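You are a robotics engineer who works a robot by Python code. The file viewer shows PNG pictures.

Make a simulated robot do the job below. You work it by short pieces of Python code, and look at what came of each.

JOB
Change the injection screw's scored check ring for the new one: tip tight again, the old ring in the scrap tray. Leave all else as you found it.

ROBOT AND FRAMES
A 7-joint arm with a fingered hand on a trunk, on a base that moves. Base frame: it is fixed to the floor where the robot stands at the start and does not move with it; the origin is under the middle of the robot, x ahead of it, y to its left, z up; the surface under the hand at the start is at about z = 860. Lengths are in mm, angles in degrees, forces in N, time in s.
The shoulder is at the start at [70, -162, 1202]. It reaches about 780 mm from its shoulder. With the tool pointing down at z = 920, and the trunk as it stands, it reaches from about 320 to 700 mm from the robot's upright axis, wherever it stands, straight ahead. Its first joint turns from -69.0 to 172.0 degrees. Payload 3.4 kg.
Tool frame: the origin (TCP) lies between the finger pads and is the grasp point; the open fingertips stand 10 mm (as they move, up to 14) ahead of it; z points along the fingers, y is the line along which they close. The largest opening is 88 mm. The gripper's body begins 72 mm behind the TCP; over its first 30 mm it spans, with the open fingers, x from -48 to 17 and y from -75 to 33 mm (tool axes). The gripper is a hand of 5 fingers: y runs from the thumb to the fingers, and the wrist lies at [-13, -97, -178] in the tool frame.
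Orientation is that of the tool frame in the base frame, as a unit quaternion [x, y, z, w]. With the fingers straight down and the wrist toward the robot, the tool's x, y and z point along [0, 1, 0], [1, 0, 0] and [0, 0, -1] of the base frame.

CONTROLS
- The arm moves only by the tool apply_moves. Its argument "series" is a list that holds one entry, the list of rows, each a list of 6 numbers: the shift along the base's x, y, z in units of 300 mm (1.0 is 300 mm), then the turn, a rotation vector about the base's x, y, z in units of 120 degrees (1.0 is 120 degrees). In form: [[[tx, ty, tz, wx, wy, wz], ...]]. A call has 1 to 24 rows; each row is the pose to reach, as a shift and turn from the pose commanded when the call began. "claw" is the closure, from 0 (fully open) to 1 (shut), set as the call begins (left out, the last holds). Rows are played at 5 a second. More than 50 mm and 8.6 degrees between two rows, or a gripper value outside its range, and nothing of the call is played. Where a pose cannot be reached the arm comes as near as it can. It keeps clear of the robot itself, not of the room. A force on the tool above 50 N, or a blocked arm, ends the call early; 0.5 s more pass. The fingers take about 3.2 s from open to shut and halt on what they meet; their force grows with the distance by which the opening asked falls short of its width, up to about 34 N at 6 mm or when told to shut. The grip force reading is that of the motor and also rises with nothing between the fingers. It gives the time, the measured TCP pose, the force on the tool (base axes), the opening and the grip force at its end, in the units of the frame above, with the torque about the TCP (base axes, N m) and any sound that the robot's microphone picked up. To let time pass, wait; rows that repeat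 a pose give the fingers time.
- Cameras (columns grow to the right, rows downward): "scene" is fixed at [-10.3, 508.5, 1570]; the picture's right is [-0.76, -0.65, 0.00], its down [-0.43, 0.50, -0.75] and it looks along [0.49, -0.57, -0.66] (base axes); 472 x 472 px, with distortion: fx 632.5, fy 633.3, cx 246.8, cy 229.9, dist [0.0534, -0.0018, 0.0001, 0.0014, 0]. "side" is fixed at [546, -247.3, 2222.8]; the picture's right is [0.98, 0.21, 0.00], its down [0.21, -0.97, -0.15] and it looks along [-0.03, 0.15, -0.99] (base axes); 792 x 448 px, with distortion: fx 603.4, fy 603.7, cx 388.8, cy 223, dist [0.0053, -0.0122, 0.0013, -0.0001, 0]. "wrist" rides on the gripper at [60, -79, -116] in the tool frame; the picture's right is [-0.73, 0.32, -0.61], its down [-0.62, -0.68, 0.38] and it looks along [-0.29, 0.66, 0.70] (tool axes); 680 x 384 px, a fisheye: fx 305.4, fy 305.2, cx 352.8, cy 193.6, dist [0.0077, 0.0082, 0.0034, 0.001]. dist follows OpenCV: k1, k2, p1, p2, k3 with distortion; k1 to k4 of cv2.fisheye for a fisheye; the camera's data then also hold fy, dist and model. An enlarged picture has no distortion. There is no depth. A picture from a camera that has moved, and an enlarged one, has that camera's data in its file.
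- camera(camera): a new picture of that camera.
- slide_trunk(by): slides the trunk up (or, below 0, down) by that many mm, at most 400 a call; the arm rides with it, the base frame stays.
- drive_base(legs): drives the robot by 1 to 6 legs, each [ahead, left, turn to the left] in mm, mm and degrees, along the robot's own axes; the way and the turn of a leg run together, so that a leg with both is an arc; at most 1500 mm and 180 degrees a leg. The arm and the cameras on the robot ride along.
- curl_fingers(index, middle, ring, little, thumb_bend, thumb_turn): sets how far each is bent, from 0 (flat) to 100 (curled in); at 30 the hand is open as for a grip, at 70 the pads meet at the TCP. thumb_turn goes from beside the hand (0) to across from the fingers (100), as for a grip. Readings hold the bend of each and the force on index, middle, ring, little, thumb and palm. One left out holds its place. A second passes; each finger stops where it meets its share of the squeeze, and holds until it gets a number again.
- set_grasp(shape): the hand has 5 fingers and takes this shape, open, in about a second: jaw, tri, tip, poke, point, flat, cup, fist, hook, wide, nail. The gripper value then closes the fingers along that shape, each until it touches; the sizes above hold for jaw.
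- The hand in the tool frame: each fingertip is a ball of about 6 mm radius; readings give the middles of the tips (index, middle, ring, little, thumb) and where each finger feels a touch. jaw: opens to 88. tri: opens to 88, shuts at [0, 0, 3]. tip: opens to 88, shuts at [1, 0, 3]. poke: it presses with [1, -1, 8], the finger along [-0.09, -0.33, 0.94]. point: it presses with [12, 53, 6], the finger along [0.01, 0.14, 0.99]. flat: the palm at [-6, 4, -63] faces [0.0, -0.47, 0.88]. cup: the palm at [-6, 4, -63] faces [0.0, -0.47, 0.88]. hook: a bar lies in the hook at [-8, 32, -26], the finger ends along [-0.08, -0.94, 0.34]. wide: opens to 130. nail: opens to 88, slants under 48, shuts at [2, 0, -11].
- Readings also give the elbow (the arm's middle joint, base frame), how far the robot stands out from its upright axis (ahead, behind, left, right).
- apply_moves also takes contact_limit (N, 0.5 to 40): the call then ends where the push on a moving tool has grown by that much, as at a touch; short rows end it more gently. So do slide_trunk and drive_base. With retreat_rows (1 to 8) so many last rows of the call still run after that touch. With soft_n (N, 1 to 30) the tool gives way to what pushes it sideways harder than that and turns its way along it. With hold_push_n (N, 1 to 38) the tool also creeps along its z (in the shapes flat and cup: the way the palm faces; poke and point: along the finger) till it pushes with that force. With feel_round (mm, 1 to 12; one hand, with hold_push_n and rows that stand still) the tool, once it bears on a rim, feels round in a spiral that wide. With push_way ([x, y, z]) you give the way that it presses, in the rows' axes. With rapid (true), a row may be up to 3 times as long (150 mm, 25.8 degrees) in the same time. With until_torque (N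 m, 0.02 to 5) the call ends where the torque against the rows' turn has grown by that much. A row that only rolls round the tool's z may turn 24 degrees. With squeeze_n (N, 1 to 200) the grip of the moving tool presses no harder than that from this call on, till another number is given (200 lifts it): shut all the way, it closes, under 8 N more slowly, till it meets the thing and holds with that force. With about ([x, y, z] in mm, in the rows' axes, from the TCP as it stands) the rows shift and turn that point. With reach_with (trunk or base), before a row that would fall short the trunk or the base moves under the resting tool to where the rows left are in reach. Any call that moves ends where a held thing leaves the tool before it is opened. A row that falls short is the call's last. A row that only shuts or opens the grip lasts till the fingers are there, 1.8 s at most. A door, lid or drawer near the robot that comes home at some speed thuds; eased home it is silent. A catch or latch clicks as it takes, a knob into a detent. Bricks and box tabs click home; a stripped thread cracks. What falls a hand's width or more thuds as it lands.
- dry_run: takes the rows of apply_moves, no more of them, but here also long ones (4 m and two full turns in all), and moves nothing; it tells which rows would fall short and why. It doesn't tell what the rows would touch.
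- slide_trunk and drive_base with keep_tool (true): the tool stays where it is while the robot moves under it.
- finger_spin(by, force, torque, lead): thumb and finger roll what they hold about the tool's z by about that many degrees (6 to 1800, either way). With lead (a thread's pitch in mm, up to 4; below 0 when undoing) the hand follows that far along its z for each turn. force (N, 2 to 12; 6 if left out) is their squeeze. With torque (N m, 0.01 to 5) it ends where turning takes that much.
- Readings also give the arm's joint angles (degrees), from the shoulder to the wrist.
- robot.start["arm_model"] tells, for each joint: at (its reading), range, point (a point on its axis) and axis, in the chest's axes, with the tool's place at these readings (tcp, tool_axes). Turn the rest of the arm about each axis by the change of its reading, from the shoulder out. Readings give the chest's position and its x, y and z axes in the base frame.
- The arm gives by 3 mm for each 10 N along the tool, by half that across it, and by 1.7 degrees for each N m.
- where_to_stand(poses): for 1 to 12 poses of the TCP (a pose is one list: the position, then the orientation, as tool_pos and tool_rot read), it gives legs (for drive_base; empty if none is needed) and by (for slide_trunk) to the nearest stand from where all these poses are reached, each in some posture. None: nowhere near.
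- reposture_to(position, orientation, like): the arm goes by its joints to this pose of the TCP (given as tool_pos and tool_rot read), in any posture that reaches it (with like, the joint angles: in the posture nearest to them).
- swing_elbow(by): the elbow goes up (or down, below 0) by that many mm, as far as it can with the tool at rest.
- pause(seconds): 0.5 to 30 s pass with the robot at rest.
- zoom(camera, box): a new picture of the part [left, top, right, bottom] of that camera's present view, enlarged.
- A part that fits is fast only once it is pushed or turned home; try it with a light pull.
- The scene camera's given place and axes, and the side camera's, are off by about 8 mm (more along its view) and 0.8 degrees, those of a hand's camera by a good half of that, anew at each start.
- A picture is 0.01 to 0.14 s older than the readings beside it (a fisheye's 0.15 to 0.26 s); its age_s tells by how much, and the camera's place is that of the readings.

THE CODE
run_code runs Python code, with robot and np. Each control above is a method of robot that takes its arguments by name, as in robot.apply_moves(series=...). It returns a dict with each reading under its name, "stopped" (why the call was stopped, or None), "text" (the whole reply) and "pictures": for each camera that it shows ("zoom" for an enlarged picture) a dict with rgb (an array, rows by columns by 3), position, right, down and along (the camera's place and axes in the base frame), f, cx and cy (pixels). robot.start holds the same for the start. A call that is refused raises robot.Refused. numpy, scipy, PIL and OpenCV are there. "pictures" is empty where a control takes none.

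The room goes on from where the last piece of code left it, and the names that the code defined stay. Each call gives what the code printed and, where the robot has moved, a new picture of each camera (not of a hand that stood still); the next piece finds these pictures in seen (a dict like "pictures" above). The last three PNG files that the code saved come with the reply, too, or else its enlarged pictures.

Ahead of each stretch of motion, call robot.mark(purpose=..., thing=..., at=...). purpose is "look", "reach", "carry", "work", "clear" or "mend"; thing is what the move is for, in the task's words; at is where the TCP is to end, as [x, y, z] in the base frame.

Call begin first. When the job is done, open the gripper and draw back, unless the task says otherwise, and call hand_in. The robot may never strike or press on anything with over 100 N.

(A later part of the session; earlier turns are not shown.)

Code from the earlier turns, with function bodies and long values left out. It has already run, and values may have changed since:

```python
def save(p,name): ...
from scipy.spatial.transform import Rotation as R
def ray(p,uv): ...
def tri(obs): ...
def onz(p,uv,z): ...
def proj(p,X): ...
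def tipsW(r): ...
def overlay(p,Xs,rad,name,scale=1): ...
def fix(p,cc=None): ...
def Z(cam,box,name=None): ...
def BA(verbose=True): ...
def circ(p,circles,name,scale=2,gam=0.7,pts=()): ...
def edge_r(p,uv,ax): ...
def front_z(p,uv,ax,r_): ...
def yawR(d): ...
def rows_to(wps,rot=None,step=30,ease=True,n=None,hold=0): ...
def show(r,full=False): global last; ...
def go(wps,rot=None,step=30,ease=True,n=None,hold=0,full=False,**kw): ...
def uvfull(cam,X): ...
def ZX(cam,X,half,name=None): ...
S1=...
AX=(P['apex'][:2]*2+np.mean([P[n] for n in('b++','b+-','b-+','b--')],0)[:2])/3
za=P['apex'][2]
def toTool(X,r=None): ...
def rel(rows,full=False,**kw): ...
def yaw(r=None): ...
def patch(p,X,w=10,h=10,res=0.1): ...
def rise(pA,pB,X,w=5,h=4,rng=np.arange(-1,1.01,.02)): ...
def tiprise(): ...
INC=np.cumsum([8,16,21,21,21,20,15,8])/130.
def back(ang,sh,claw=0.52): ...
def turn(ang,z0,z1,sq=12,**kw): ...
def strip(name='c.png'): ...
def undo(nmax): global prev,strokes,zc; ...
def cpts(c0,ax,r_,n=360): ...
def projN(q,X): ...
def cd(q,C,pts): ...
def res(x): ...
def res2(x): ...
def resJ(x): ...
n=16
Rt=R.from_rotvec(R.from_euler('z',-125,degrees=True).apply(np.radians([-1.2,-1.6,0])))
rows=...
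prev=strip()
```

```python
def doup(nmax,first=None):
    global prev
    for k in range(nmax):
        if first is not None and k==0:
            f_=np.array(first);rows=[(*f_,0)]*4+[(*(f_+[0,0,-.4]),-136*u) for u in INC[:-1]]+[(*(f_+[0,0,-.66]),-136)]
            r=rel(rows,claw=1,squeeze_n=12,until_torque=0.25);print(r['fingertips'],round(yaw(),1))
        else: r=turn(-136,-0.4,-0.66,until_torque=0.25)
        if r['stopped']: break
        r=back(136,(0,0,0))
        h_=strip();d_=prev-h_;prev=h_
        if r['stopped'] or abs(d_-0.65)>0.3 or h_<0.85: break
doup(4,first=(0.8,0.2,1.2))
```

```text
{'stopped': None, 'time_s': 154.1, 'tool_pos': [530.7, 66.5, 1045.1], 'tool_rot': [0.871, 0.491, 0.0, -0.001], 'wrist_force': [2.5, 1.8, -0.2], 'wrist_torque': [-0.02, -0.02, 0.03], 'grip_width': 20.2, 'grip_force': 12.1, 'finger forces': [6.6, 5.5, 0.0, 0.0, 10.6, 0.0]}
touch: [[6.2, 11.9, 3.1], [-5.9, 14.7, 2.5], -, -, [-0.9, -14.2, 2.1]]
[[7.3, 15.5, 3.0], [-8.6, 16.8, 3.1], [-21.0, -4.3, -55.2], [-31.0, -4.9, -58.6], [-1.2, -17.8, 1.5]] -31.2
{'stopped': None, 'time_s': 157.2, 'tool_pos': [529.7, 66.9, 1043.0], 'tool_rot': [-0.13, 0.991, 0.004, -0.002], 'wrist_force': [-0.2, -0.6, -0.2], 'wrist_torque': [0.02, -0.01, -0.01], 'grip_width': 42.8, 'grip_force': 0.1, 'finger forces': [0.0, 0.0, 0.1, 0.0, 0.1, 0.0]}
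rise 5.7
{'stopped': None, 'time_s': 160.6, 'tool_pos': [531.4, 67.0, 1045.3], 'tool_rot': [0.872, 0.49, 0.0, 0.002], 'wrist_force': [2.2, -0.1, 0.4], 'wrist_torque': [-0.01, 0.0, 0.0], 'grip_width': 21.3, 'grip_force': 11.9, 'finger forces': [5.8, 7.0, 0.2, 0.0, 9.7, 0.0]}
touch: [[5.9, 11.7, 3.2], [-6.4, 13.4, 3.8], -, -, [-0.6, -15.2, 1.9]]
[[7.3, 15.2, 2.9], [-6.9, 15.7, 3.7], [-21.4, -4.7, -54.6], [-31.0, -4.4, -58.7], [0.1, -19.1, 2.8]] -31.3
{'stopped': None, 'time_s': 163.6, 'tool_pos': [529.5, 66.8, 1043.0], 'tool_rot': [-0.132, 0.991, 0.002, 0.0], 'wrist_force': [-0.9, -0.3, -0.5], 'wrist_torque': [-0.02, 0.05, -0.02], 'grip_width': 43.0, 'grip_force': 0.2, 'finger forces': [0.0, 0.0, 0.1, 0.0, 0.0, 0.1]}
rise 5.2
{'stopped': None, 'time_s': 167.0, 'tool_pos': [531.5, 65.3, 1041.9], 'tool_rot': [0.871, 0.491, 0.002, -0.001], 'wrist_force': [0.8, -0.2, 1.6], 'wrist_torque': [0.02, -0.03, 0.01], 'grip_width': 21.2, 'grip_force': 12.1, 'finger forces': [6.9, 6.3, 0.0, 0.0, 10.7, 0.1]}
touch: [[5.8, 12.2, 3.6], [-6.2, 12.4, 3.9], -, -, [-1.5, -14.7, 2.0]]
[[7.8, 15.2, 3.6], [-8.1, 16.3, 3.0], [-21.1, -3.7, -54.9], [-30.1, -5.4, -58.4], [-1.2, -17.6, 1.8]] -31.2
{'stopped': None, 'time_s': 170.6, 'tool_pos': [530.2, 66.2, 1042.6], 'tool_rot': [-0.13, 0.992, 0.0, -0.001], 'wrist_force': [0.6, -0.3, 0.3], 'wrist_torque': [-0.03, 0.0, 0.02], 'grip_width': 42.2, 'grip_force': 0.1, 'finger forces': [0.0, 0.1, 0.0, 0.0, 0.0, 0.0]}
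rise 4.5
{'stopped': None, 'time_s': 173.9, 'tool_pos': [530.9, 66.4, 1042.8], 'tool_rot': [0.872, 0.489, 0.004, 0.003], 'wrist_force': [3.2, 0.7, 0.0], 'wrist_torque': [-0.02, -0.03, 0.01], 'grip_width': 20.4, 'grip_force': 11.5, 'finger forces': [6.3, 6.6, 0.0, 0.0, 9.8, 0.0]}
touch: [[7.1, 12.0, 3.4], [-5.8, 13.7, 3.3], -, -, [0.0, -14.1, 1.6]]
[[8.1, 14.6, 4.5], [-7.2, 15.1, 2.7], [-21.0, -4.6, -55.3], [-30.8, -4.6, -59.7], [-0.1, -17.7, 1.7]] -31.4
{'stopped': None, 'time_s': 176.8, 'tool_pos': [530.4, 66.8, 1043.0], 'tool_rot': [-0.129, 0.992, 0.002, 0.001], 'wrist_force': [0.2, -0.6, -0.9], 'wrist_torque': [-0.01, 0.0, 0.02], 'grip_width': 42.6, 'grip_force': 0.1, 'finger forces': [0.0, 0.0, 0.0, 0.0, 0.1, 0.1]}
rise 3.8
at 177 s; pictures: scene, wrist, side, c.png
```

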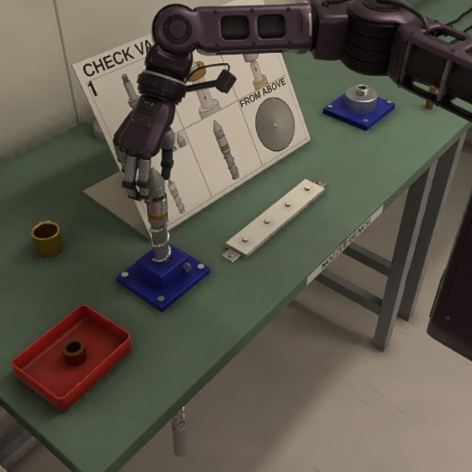

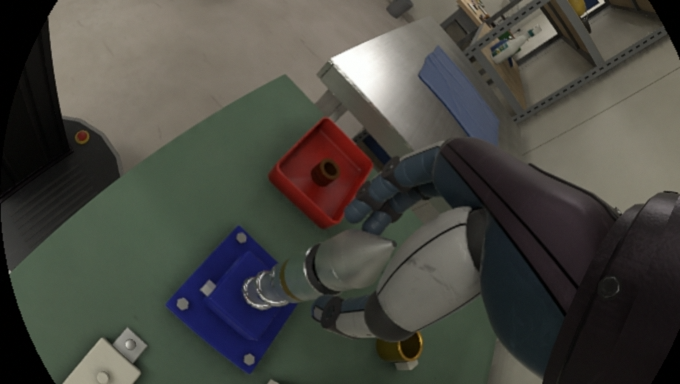

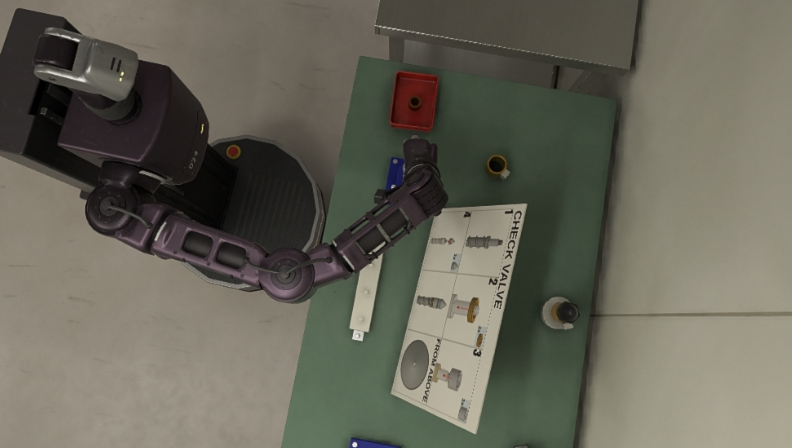

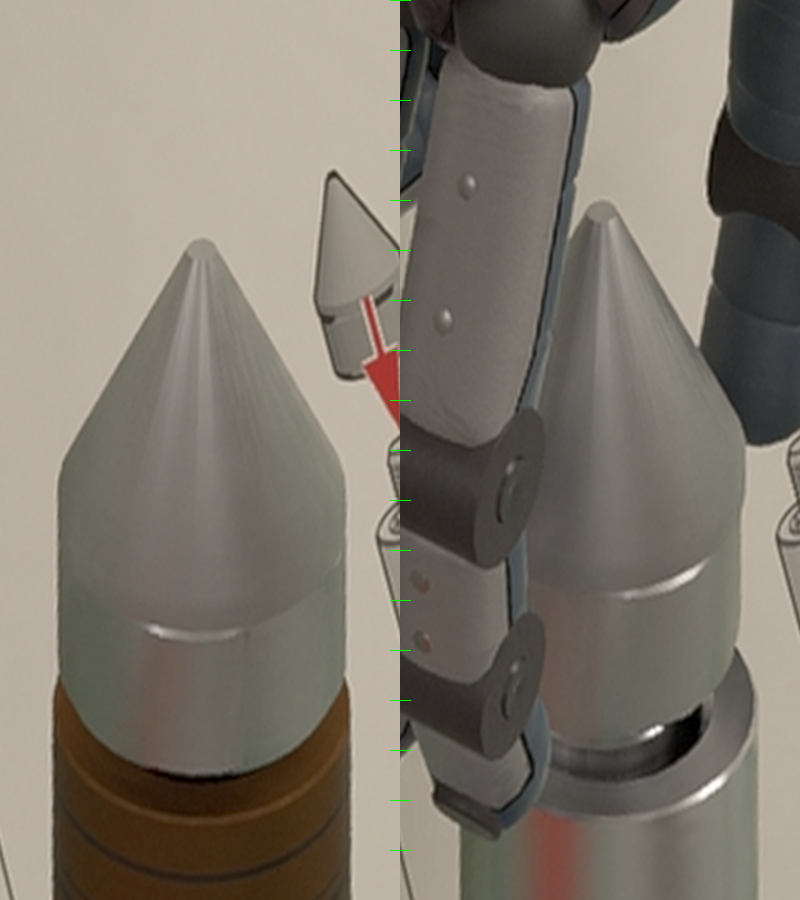

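```python
doup(5)
```

```text
{'stopped': None, 'time_s': 180.1, 'tool_pos': [529.8, 65.4, 1041.6], 'tool_rot': [0.871, 0.491, 0.0, 0.003], 'wrist_force': [1.8, -2.4, 1.2], 'wrist_torque': [-0.03, -0.06, 0.08], 'grip_width': 20.4, 'grip_force': 11.6, 'finger forces': [6.3, 6.9, 0.0, 0.1, 10.5, 0.1]}
touch: [[4.0, 12.5, 3.0], [-5.8, 13.4, 3.1], -, -, [-0.2, -14.0, 1.5]]
[[6.9, 15.1, 1.9], [-8.4, 15.5, 2.8], [-21.7, -4.7, -54.2], [-30.9, -4.1, -59.9], [0.0, -18.1, 2.2]] -31.2
{'stopped': None, 'time_s': 183.3, 'tool_pos': [528.8, 65.3, 1042.2], 'tool_rot': [-0.131, 0.991, 0.001, 0.0], 'wrist_force': [-0.3, -0.3, 0.1], 'wrist_torque': [0.0, 0.0, -0.03], 'grip_width': 43.2, 'grip_force': 0.1, 'finger forces': [0.0, 0.0, 0.0, 0.0, 0.0, 0.1]}
rise 3.2
{'stopped': None, 'time_s': 186.7, 'tool_pos': [531.2, 66.1, 1041.8], 'tool_rot': [0.872, 0.49, 0.002, 0.001], 'wrist_force': [3.3, 0.8, 1.2], 'wrist_torque': [-0.02, 0.0, -0.03], 'grip_width': 20.5, 'grip_force': 11.8, 'finger forces': [5.3, 6.6, 0.0, 0.1, 9.5, 0.1]}
touch: [[6.7, 12.0, 2.7], [-6.6, 12.9, 2.7], -, -, [-0.1, -13.9, 2.8]]
[[8.9, 15.7, 3.0], [-7.3, 16.5, 3.0], [-21.5, -3.1, -55.0], [-31.5, -5.1, -60.0], [-0.2, -17.7, 3.6]] -31.3
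{'stopped': None, 'time_s': 189.9, 'tool_pos': [529.8, 67.3, 1040.8], 'tool_rot': [-0.129, 0.992, 0.006, 0.0], 'wrist_force': [0.1, 0.8, -0.2], 'wrist_torque': [0.0, 0.01, 0.01], 'grip_width': 42.8, 'grip_force': 0.1, 'finger forces': [0.0, 0.0, 0.0, 0.1, 0.1, 0.0]}
rise 2.5
{'stopped': None, 'time_s': 193.3, 'tool_pos': [531.1, 66.1, 1039.7], 'tool_rot': [0.871, 0.491, 0.003, -0.002], 'wrist_force': [2.9, -0.3, -0.1], 'wrist_torque': [0.02, -0.01, 0.05], 'grip_width': 18.3, 'grip_force': 12.2, 'finger forces': [7.8, 6.0, 0.1, 0.0, 10.7, 0.0]}
touch: [[6.7, 11.7, 4.5], [-5.9, 13.1, 3.2], -, -, [1.7, -13.9, 2.3]]
[[8.3, 14.5, 4.0], [-8.0, 15.9, 4.0], [-20.7, -4.2, -54.0], [-30.7, -4.4, -59.0], [1.3, -18.5, 2.8]] -31.2
{'stopped': None, 'time_s': 196.4, 'tool_pos': [530.8, 66.5, 1040.1], 'tool_rot': [-0.131, 0.991, 0.004, -0.001], 'wrist_force': [0.7, 0.6, 0.4], 'wrist_torque': [0.0, -0.02, 0.03], 'grip_width': 42.0, 'grip_force': 0.0, 'finger forces': [0.1, 0.0, 0.0, 0.0, 0.1, 0.1]}
rise 1.9
{'stopped': None, 'time_s': 199.6, 'tool_pos': [531.4, 65.7, 1037.5], 'tool_rot': [0.871, 0.491, 0.0, 0.002], 'wrist_force': [1.5, -0.1, 1.5], 'wrist_torque': [-0.03, -0.03, 0.01], 'grip_width': 21.3, 'grip_force': 11.8, 'finger forces': [6.8, 6.1, 0.0, 0.1, 10.2, 0.1]}
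touch: [[5.8, 12.4, 3.4], [-5.3, 13.0, 2.8], -, -, [-0.7, -13.7, 1.9]]
[[6.7, 17.0, 2.8], [-6.8, 16.7, 3.0], [-20.9, -5.7, -54.3], [-30.8, -5.1, -59.6], [-0.2, -18.1, 2.0]] -31.2
{'stopped': None, 'time_s': 202.5, 'tool_pos': [530.3, 65.7, 1039.1], 'tool_rot': [-0.13, 0.992, 0.002, -0.001], 'wrist_force': [-0.3, 0.1, 0.4], 'wrist_torque': [0.02, 0.02, 0.0], 'grip_width': 42.5, 'grip_force': 0.1, 'finger forces': [0.0, 0.1, 0.0, 0.0, 0.0, 0.1]}
rise 1.2
{'stopped': None, 'time_s': 205.8, 'tool_pos': [530.6, 65.7, 1038.0], 'tool_rot': [0.871, 0.492, 0.003, 0.001], 'wrist_force': [1.6, 0.0, -1.4], 'wrist_torque': [0.0, -0.03, 0.03], 'grip_width': 20.7, 'grip_force': 12.4, 'finger forces': [6.7, 6.2, 0.0, 0.0, 10.5, 0.0]}
touch: [[6.2, 12.1, 3.5], [-6.5, 14.0, 3.0], -, -, [-0.2, -14.3, 2.2]]
[[8.6, 15.4, 2.7], [-7.2, 16.4, 3.2], [-20.6, -3.5, -55.1], [-30.7, -5.4, -58.9], [-0.4, -18.0, 1.7]] -31.1
{'stopped': None, 'time_s': 208.9, 'tool_pos': [530.1, 67.0, 1039.1], 'tool_rot': [-0.131, 0.991, 0.001, -0.001], 'wrist_force': [0.5, -0.9, -0.4], 'wrist_torque': [0.0, 0.0, 0.0], 'grip_width': 42.7, 'grip_force': 0.0, 'finger forces': [0.1, 0.1, 0.0, 0.1, 0.1, 0.0]}
rise 0.6
at 209 s; pictures: scene, wrist, side, c.png
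```

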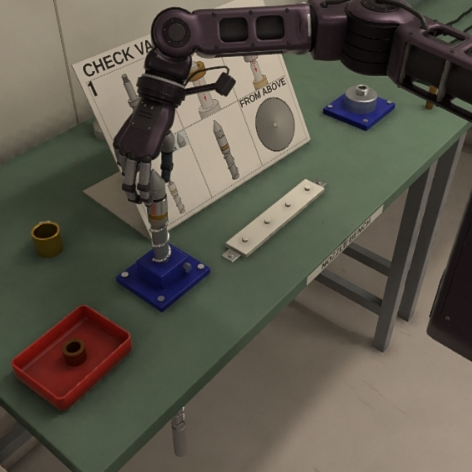

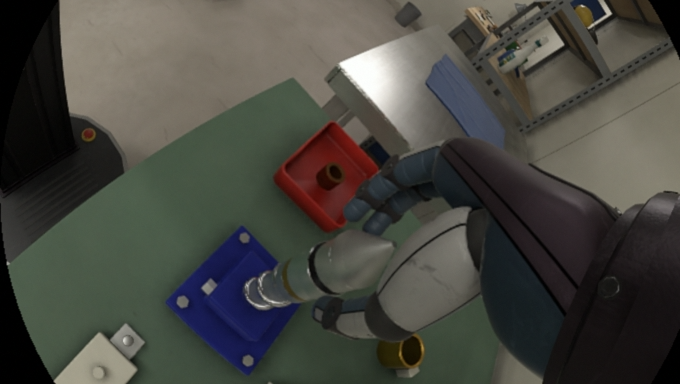

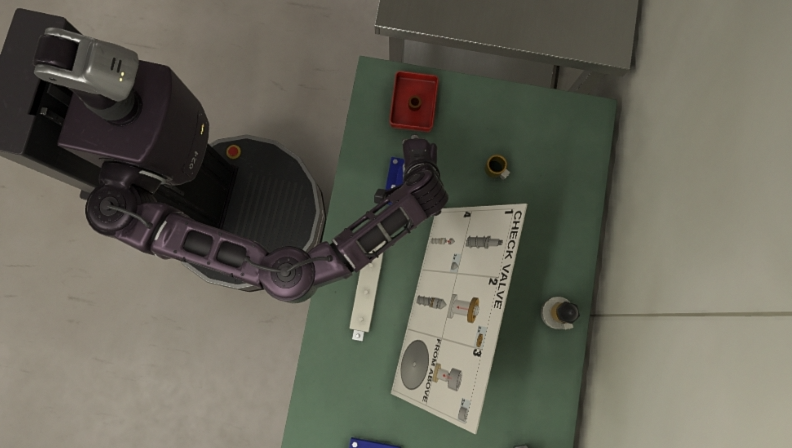

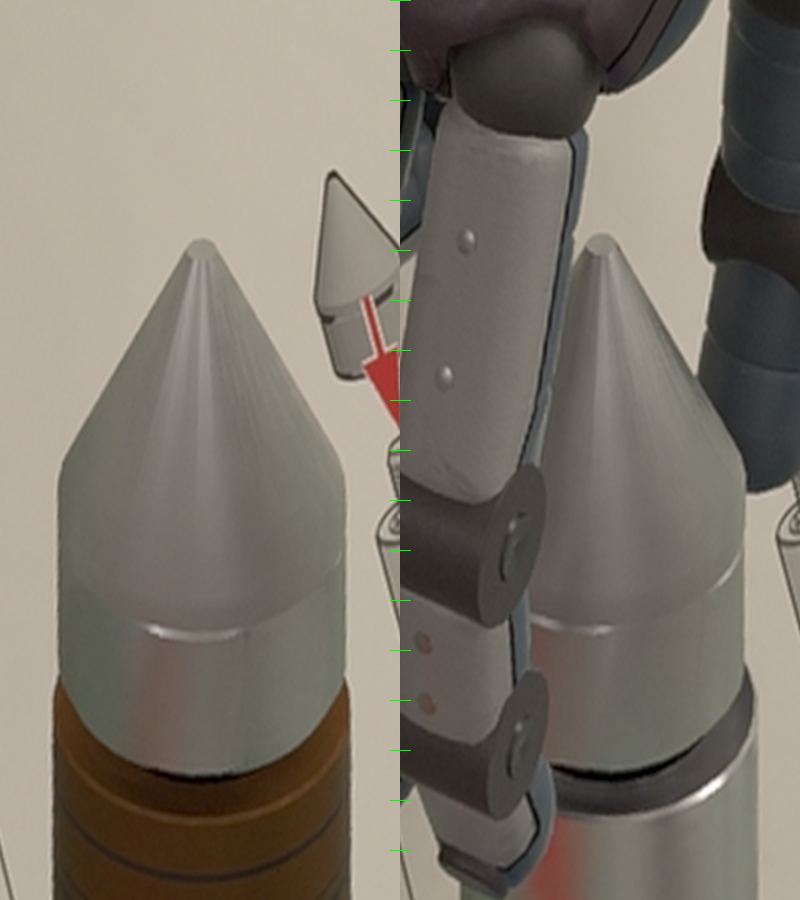

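```python
angs=[8,22,38,54,68,79,87,93,98,102,106,110,114,118,122,126,130,134,138,142]
rows=[(0,0,0,0)]+[(0.3,0,-0.4,-a_) for a_ in angs]
r=rel(rows,claw=1,squeeze_n=22,until_torque=0.4,full=True);print(yaw())
a=ZX('wrist',(*AX,1040),80,'a.png');strip()
```

```text
time_s: 215.8
tool_pos: [530.4, 63.8, 1038.1]
tool_rot: [0.895, 0.445, -0.002, 0.002]
wrist_force: [1.2, -5.6, 0.0]
wrist_torque: [-0.05, -0.05, 0.18]
grip_width: 15.8
grip_force: 22.0
shape: tri
bend: [62.0, 63.0, 100.0, 100.0, 60.0, 100.0]
finger forces: [14.6, 13.5, 0.0, 0.0, 22.4, 0.0]
fingertips: [[5.7, 15.4, 3.0], [-6.3, 13.4, 3.2], [-21.2, -4.5, -55.6], [-31.2, -5.3, -58.3], [-4.5, -18.5, 2.3]]
touch: [[4.8, 11.9, 2.7], [-2.3, 11.1, 5.7], -, -, [-3.1, -14.8, 1.9]]
joint angles: [114.7, -5.2, -121.0, 83.1, 86.9, -80.8, 121.8]
elbow: [356.4, -106.3, 1320.9]
joints allow a turn about the tool's z of: [20.0, -160.0]
trunk travel left (down, up): [-691.0, 249.0]
robot x, y, heading: [-3.5, -0.0, -0.1]
stands out: [569.0, 261.0, 261.0, 261.0]
chest position: [1.4, -2.8, 1205.9]
chest axes: [[1.0, 0.0, -0.0012], [0.0, 1.0, 0.002], [0.0012, -0.002, 1.0]]
-37.12597725451924
rise 19.5
at 216 s; pictures: scene, wrist, side, a.png, c.png
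```

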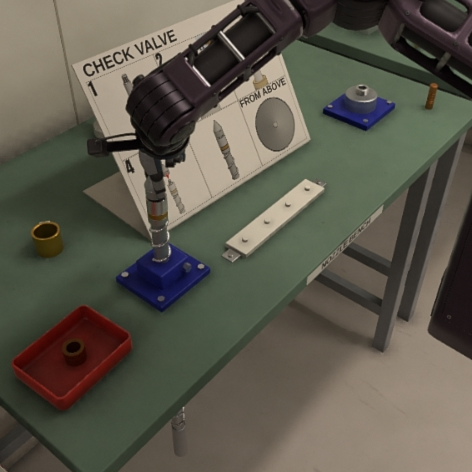

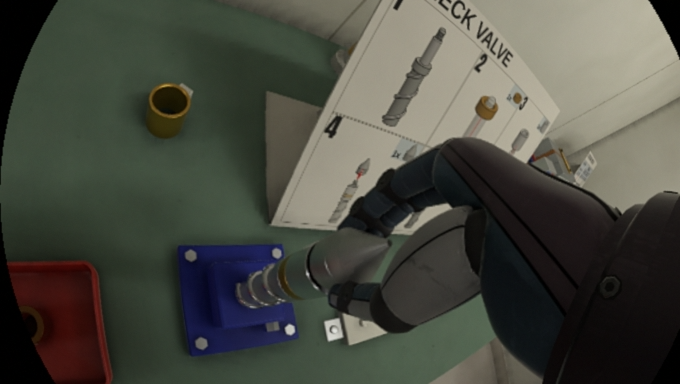

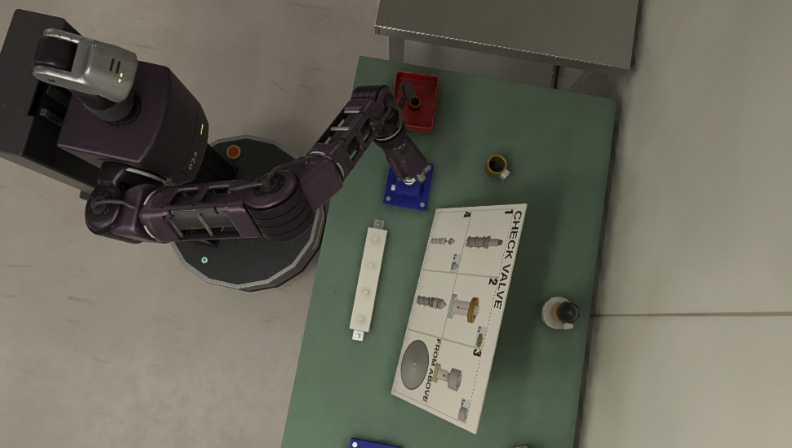

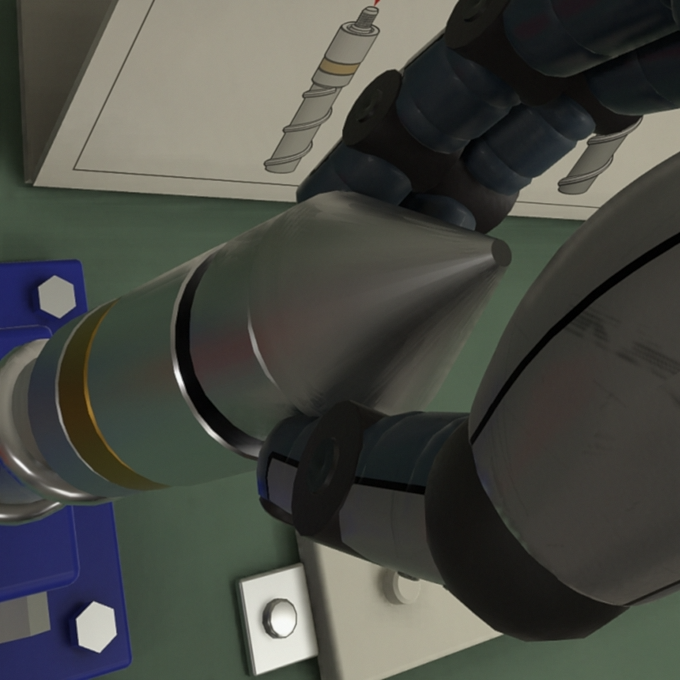

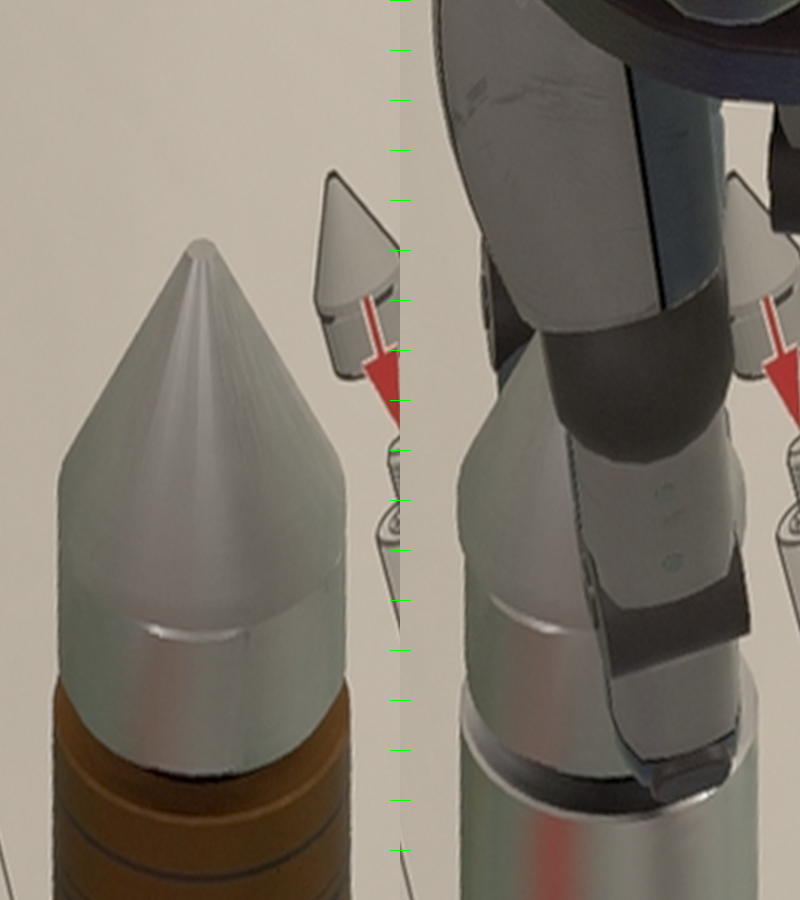

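```python
r=rel([(0,0,0,0)]+[(-1.7,3.2,0.5,a_) for a_ in (8,24,44,60,68)],claw=0.52);print(yaw())
strip('b.png')
p=ZX('scene',(*AX,1055),45);SF0=p
print('apex',rise(S1['c'],p,np.array([*AX,za-3]),5,6),'edge',rise(S1['c'],p,np.array([*AX,za-51.5]),4,2))
```

```text
{'stopped': None, 'time_s': 219.6, 'tool_pos': [528.7, 68.9, 1038.9], 'tool_rot': [0.491, 0.871, 0.002, 0.0], 'wrist_force': [-0.1, 0.2, 0.1], 'wrist_torque': [0.0, 0.0, 0.03], 'grip_width': 42.4, 'grip_force': 0.0, 'finger forces': [0.1, 0.0, 0.0, 0.0, 0.0, 0.0]}
31.178164611460886
rise 0.0
apex (0.04, 0.932) edge (-0.22, 0.984)
at 220 s; pictures: scene, wrist, side, b.png
```

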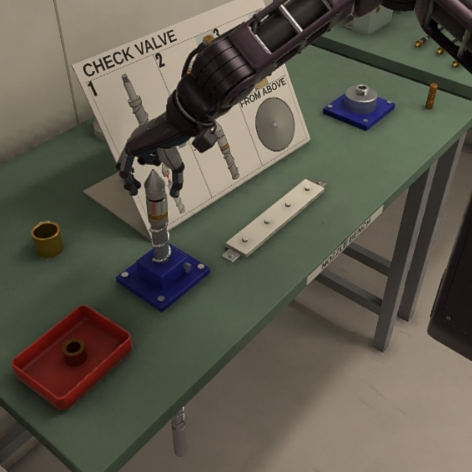

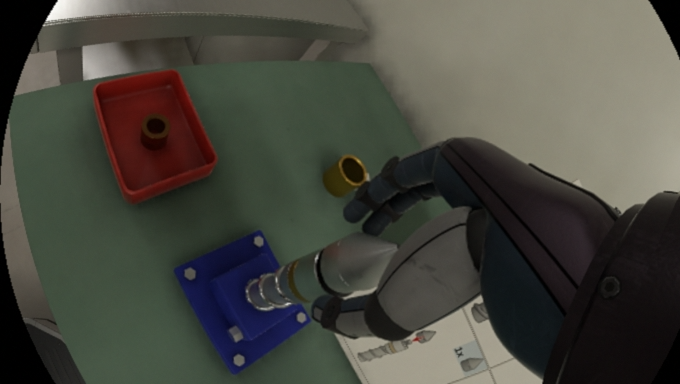

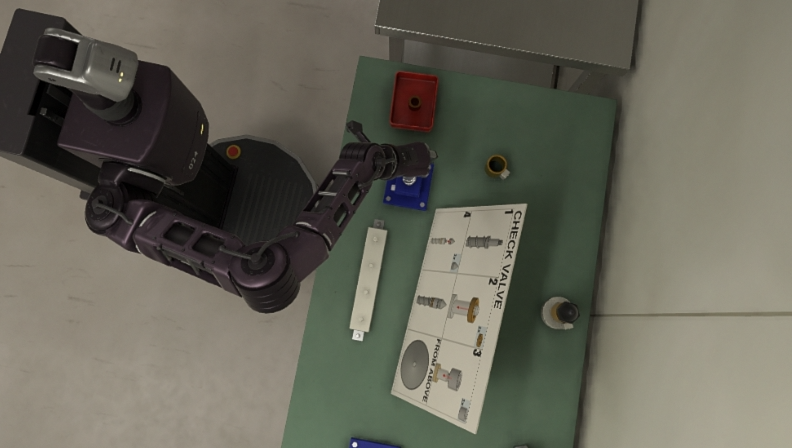

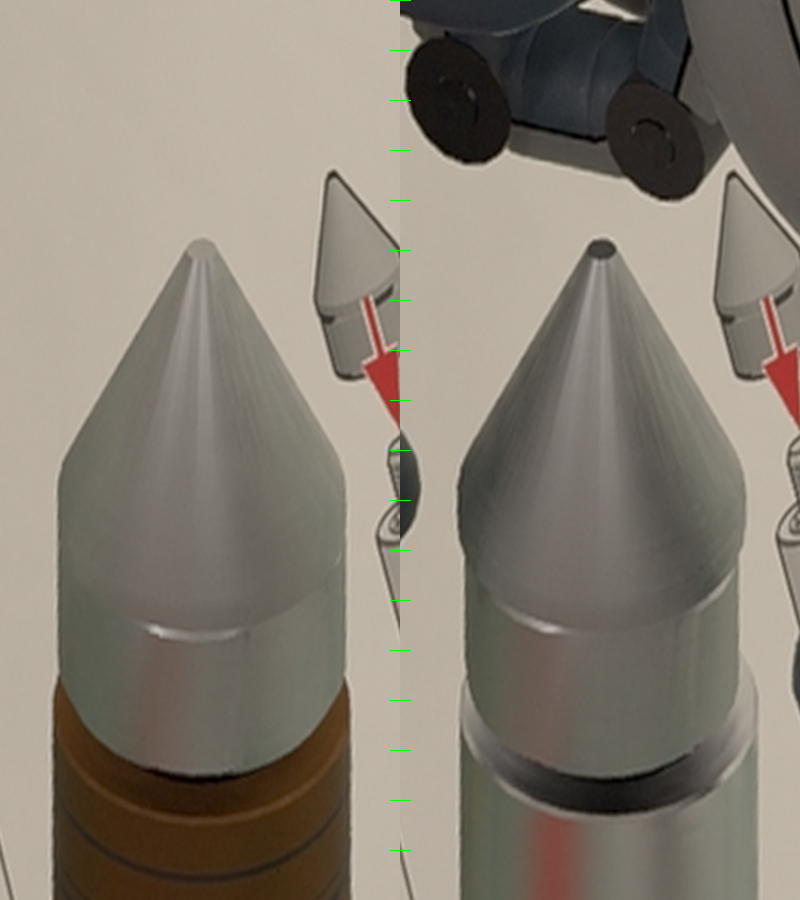

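```python
r=rel([(0,0,0,0)]*3,claw=1,squeeze_n=200);print(r['fingertips'])
r=rel([(0,0,0,-a_) for a_ in (3,6,9,12,15,18,21,24)],until_torque=0.45,about=[2.0,-3.3,0],full=True);print(yaw())
strip('b.png')
p=ZX('scene',(*AX,1055),45);SF1=p
print('apex',rise(SF0,p,np.array([*AX,za-3]),5,6),'edge',rise(SF0,p,np.array([*AX,za-51.5]),4,2))
```

```text
{'stopped': None, 'time_s': 221.7, 'tool_pos': [526.1, 72.7, 1039.4], 'tool_rot': [0.491, 0.871, 0.002, -0.001], 'wrist_force': [-4.3, 5.4, -0.3], 'wrist_torque': [-0.02, -0.02, 0.07], 'grip_width': 14.8, 'grip_force': 34.3, 'finger forces': [11.5, 18.3, 0.0, 0.1, 27.6, 0.0]}
mean force: [-0.51, 1.1, 0.06]
touch: [[5.4, 5.8, 0.8], [-5.9, 15.0, 2.8], -, -, [-1.6, -12.7, 2.5]]
[[8.5, 6.0, 1.5], [-4.7, 17.1, 2.7], [-21.1, -5.5, -53.7], [-31.2, -5.7, -58.6], [-0.8, -14.6, 2.7]]
time_s: 223.8
tool_pos: [534.5, 79.1, 1039.3]
tool_rot: [0.658, 0.753, 0.006, -0.002]
wrist_force: [11.2, 19.7, 0.4]
wrist_torque: [0.07, -0.06, 0.25]
grip_width: 0.0
grip_force: 34.0
shape: tri
bend: [71.0, 65.0, 100.0, 100.0, 79.0, 100.0]
finger forces: [0.0, 32.3, 0.1, 0.0, 0.0, 0.1]
fingertips: [[7.8, 0.4, 2.9], [-6.3, 10.4, 4.1], [-20.9, -4.4, -54.9], [-31.0, -5.7, -59.3], [1.4, 9.6, -5.4]]
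touch: [-, [-6.0, 8.9, 3.2], -, -, -]
joint angles: [113.6, 8.9, -117.2, 97.5, 70.1, -58.4, 91.2]
elbow: [359.5, -181.5, 1315.8]
joints allow a turn about the tool's z of: [70.0, -110.0]
trunk travel left (down, up): [-691.0, 249.0]
robot x, y, heading: [-3.5, 0.1, -0.1]
stands out: [578.0, 261.0, 261.0, 261.0]
chest position: [4.2, 4.1, 1205.0]
chest axes: [[1.0, 0.0003, -0.0037], [-0.0003, 1.0, -0.0041], [0.0037, 0.0041, 1.0]]
7.701608499813335
rise 10.9
apex (-1.0, 0.453) edge (0.0, 0.999)
at 224 s; pictures: scene, wrist, side, b.png
```

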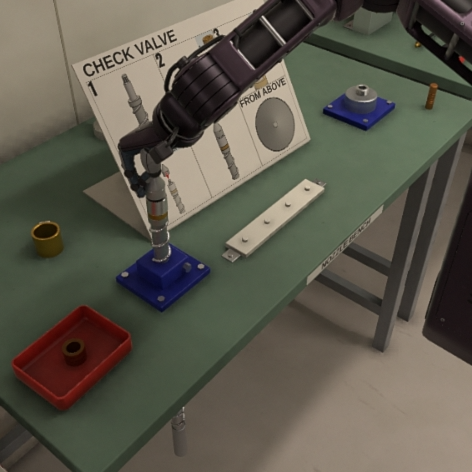

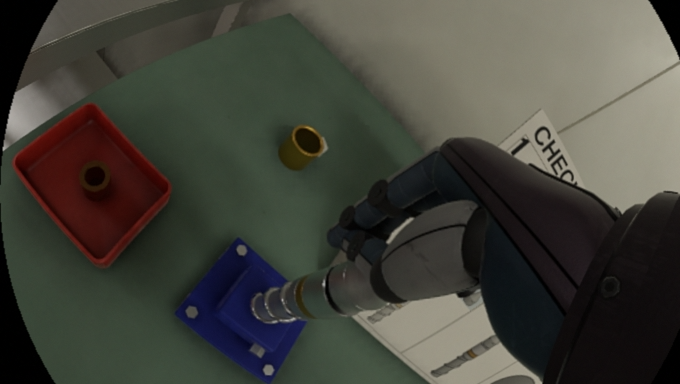

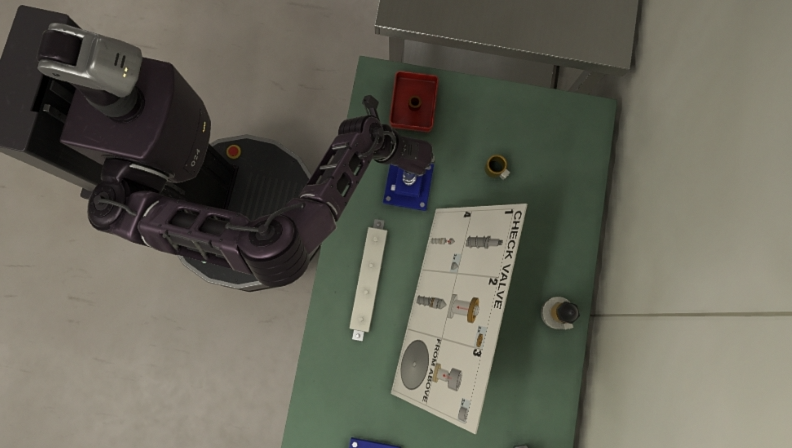

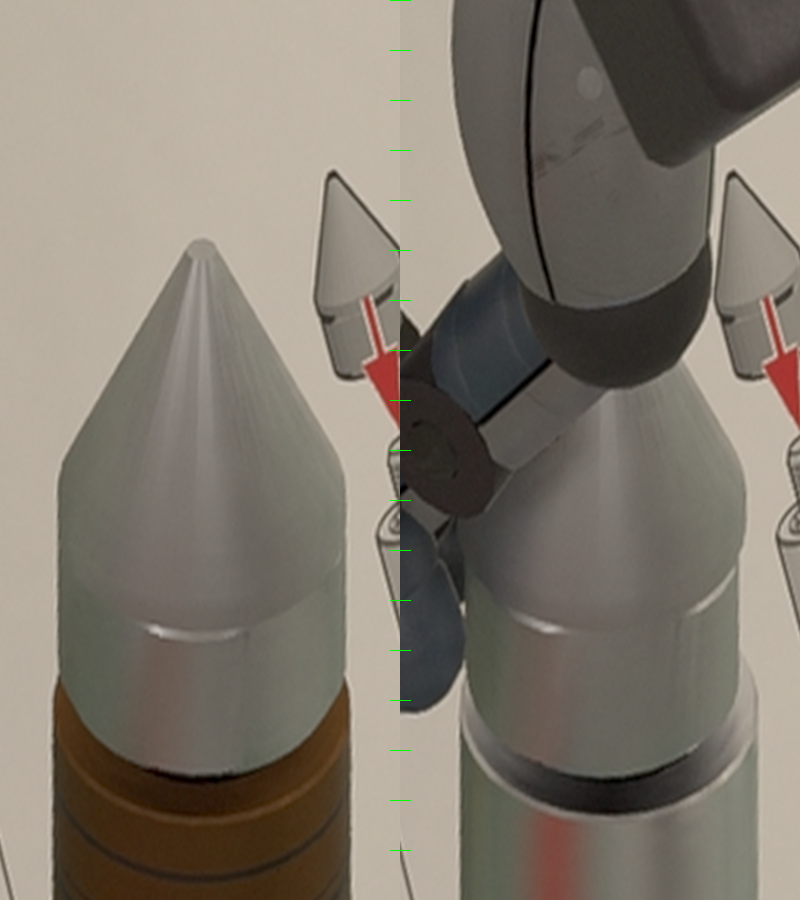

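```python
robot.mark(purpose='mend',thing='screw tip',at=[530,67,1039])
r=rel([(1.5,8,3,0),(1,13,10,0),(0,13,17,0),(0,13,20,0),(0,13,21,2),(0,12,22,5),(0,10,22,8),(0,6,22,12),(-.2,1,22,16),(-.4,-2.5,22,18)],claw=0.45);print(r['fingertips'],yaw())
a=ZX('wrist',(*AX,1050),80,'a.png');b=ZX('scene',(*AX,1055),45,'b.png')
```

```text
{'stopped': None, 'time_s': 227.0, 'tool_pos': [530.2, 66.6, 1060.7], 'tool_rot': [0.538, 0.843, 0.0, 0.0], 'wrist_force': [-0.8, -0.1, 0.7], 'wrist_torque': [0.01, 0.01, 0.01], 'grip_width': 48.9, 'grip_force': 0.0, 'finger forces': [0.0, 0.0, 0.0, 0.0, 0.1, 0.0]}
[[7.8, 30.0, 2.4], [-6.9, 30.0, 3.1], [-20.6, -5.6, -46.4], [-29.6, -7.4, -52.6], [-0.3, -31.6, 3.0]] 24.90821320957167
at 227 s; pictures: scene, wrist, side, a.png, b.png
```

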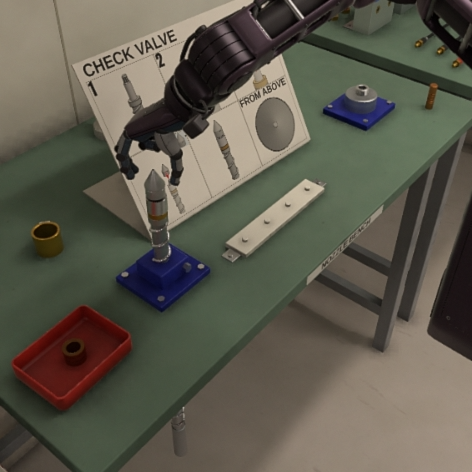

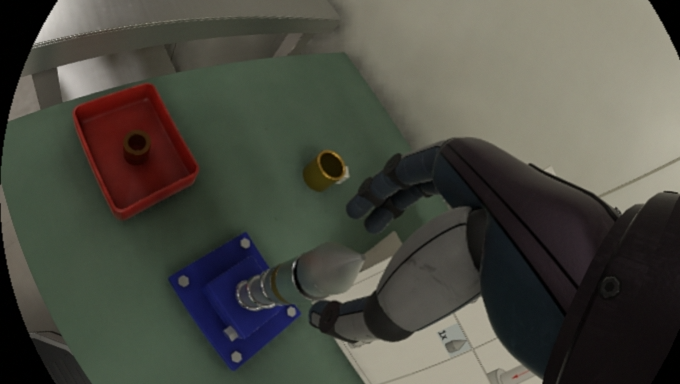

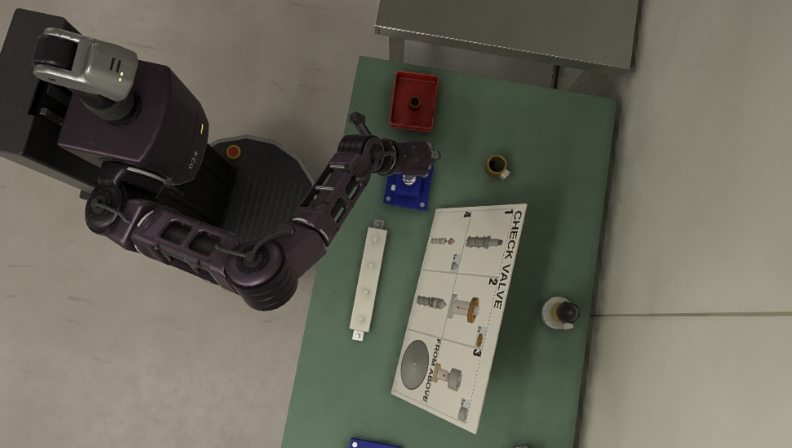

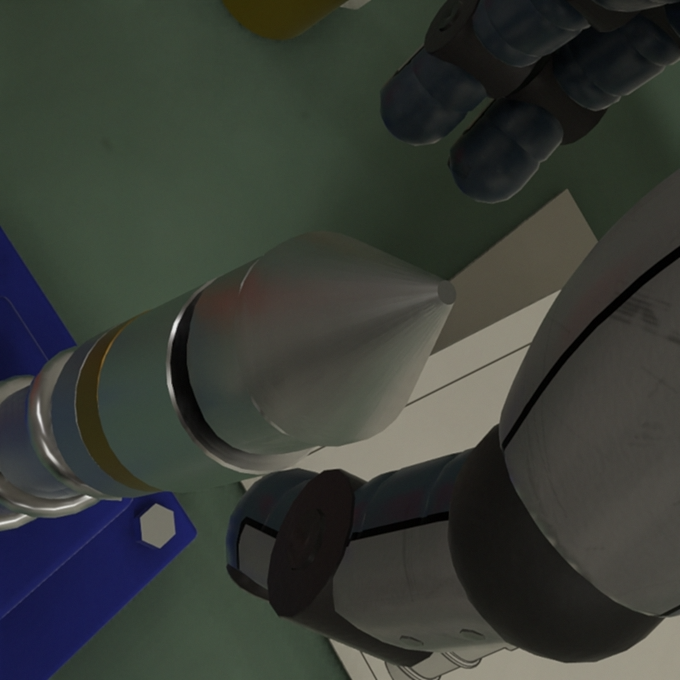

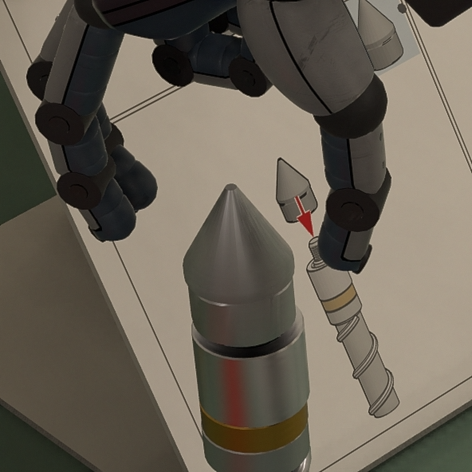

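```python
r=show(robot.set_grasp(shape='jaw'))
r=rel([(0,0.2,-z_,0) for z_ in (2,6,11,16,20,22,22.5)],claw=0.55,squeeze_n=26);print(r['fingertips'])
r=rel([(0,0,0,0)]*3,claw=1,squeeze_n=26,full=True)
a=ZX('wrist',(*AX,1040),80,'a.png');b=ZX('scene',(*AX,1055),45,'b.png');SF2=b
```

```text
{'stopped': None, 'time_s': 227.9, 'tool_pos': [530.3, 66.5, 1060.7], 'tool_rot': [0.538, 0.843, 0.0, 0.0], 'wrist_force': [0.4, 0.7, 0.9], 'wrist_torque': [0.01, 0.01, -0.01], 'grip_width': 81.9, 'grip_force': 0.1, 'finger forces': [0.0, 0.0, 0.0, 0.0, 0.1, 0.1]}
{'stopped': None, 'time_s': 229.8, 'tool_pos': [530.1, 67.1, 1038.0], 'tool_rot': [0.538, 0.843, 0.0, 0.0], 'wrist_force': [0.4, 0.1, 0.3], 'wrist_torque': [0.01, 0.02, 0.02], 'grip_width': 39.4, 'grip_force': 0.1, 'finger forces': [0.1, 0.1, 0.0, 0.1, 0.0, 0.1]}
[[5.4, 25.6, 2.5], [-9.1, 25.2, 2.1], [-22.7, 26.7, 0.5], [-36.3, 28.7, -9.4], [-0.7, -27.5, 2.7]]
time_s: 231.4
tool_pos: [528.5, 68.6, 1037.8]
tool_rot: [0.537, 0.843, 0.001, 0.0]
wrist_force: [-1.6, 0.7, -1.1]
mean force: [-0.4, 0.2, -0.02]
wrist_torque: [0.02, -0.04, 0.0]
grip_width: 17.2
grip_force: 25.9
shape: jaw
bend: [61.0, 60.0, 67.0, 67.0, 60.0, 100.0]
finger forces: [14.3, 9.0, 0.0, 0.0, 23.1, 0.0]
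fingertips: [[4.5, 16.2, 3.9], [-9.6, 16.9, 3.8], [-22.6, 9.7, 1.2], [-36.2, 12.0, -10.1], [0.7, -16.4, 1.5]]
touch: [[3.0, 13.3, 2.5], [-7.4, 14.0, 4.4], -, -, [-0.4, -13.0, 1.5]]
joint angles: [111.3, 14.7, -115.9, 98.9, 70.7, -49.3, 71.3]
elbow: [359.6, -212.9, 1304.6]
joints allow a turn about the tool's z of: [80.0, -100.0]
trunk travel left (down, up): [-691.0, 249.0]
robot x, y, heading: [-3.5, -0.0, -0.1]
stands out: [580.0, 261.0, 261.0, 281.0]
chest position: [0.8, -1.9, 1204.6]
chest axes: [[1.0, 0.0001, -0.0008], [-0.0001, 1.0, 0.0007], [0.0008, -0.0007, 1.0]]
at 231 s; pictures: scene, wrist, side, a.png, b.png
```

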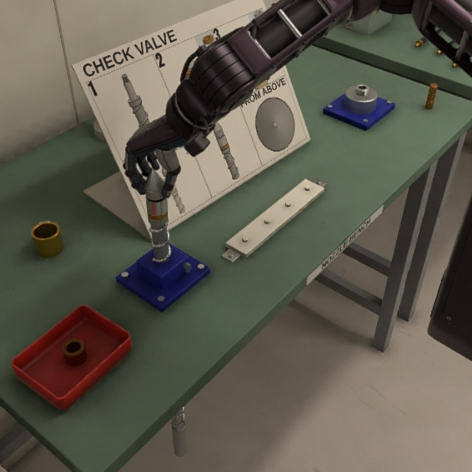

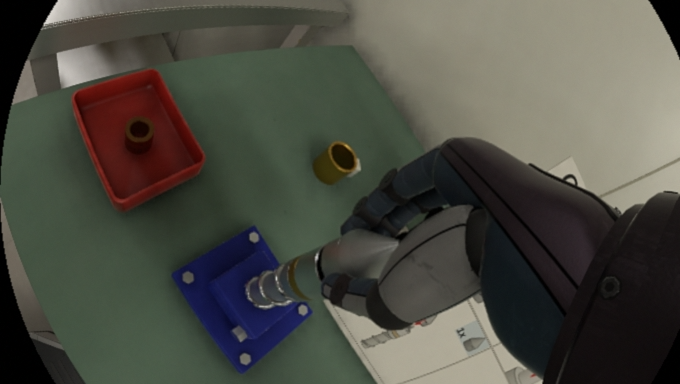

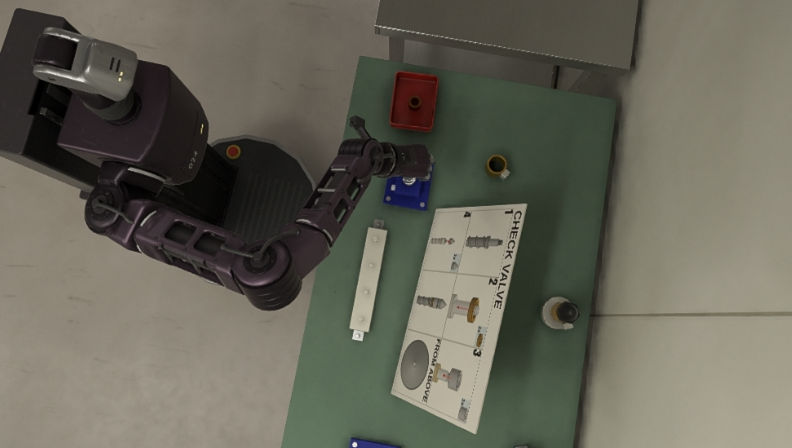

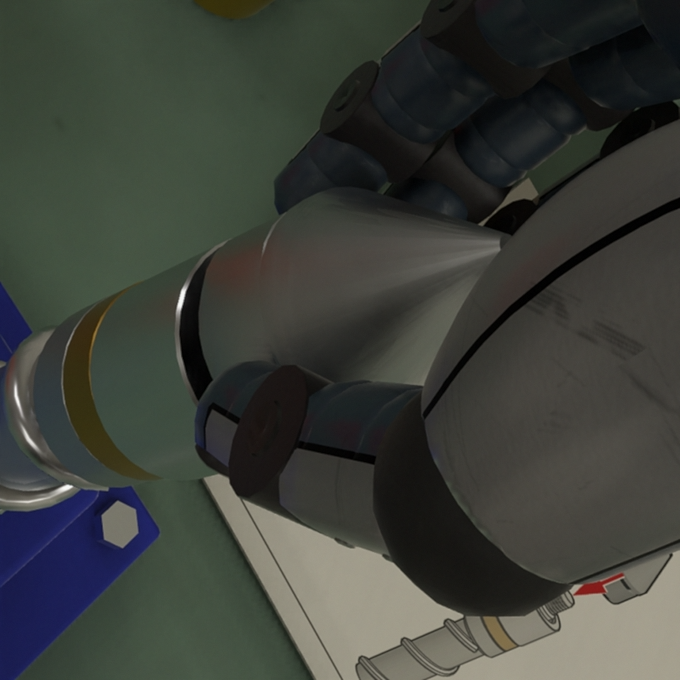

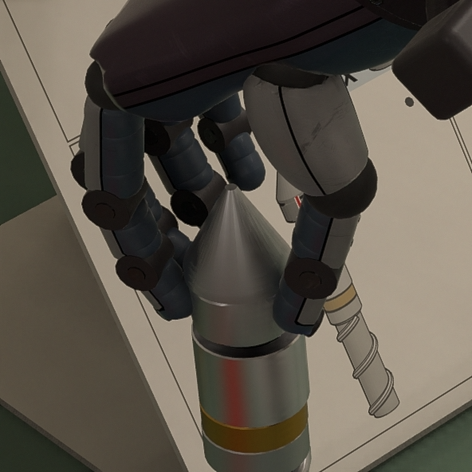

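```python
robot.mark(purpose='work',thing='screw tip',at=[530,67,1038])
r=rel([(0,0,0,-a_) for a_ in (4,9,14,18)],until_torque=0.4,about=[1.0,-2.2,0],squeeze_n=31,full=True);print(yaw())
strip('b.png');a=ZX('wrist',(*AX,1040),80,'a.png')
p=ZX('scene',(*AX,1055),45)
print('apex',rise(SF2,p,np.array([*AX,za-3]),5,6),'edge',rise(SF0,p,np.array([*AX,za-51.5]),4,2))
```

```text
time_s: 232.5
tool_pos: [529.0, 69.9, 1037.6]
tool_rot: [0.66, 0.751, 0.003, -0.001]
wrist_force: [-4.5, 3.6, 0.6]
wrist_torque: [0.06, -0.06, 0.13]
grip_width: 15.3
grip_force: 31.0
shape: jaw
bend: [63.0, 59.0, 67.0, 67.0, 60.0, 100.0]
finger forces: [17.4, 10.6, 0.2, 0.0, 29.3, 0.0]
fingertips: [[6.4, 13.8, 3.8], [-9.3, 17.8, 4.0], [-22.6, 9.7, 1.2], [-36.4, 11.2, -10.4], [-5.1, -15.8, 2.1]]
touch: [[4.4, 12.2, 3.5], [-8.4, 15.7, 4.3], -, -, [-5.0, -12.9, 2.7]]
joint angles: [112.4, 10.0, -116.4, 98.3, 69.1, -59.9, 90.9]
elbow: [360.4, -190.3, 1309.4]
joints allow a turn about the tool's z of: [70.0, -110.0]
trunk travel left (down, up): [-691.0, 249.0]
robot x, y, heading: [-3.5, -0.0, -0.1]
stands out: [579.0, 261.0, 261.0, 261.0]
chest position: [0.2, -1.0, 1205.4]
chest axes: [[1.0, 0.0002, -0.0005], [-0.0002, 1.0, -0.0004], [0.0005, 0.0004, 1.0]]
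7.379664129443607
rise -2.5
apex (-0.52, 0.698) edge (0.02, 0.998)
at 233 s; pictures: scene, wrist, side, b.png, a.png
```

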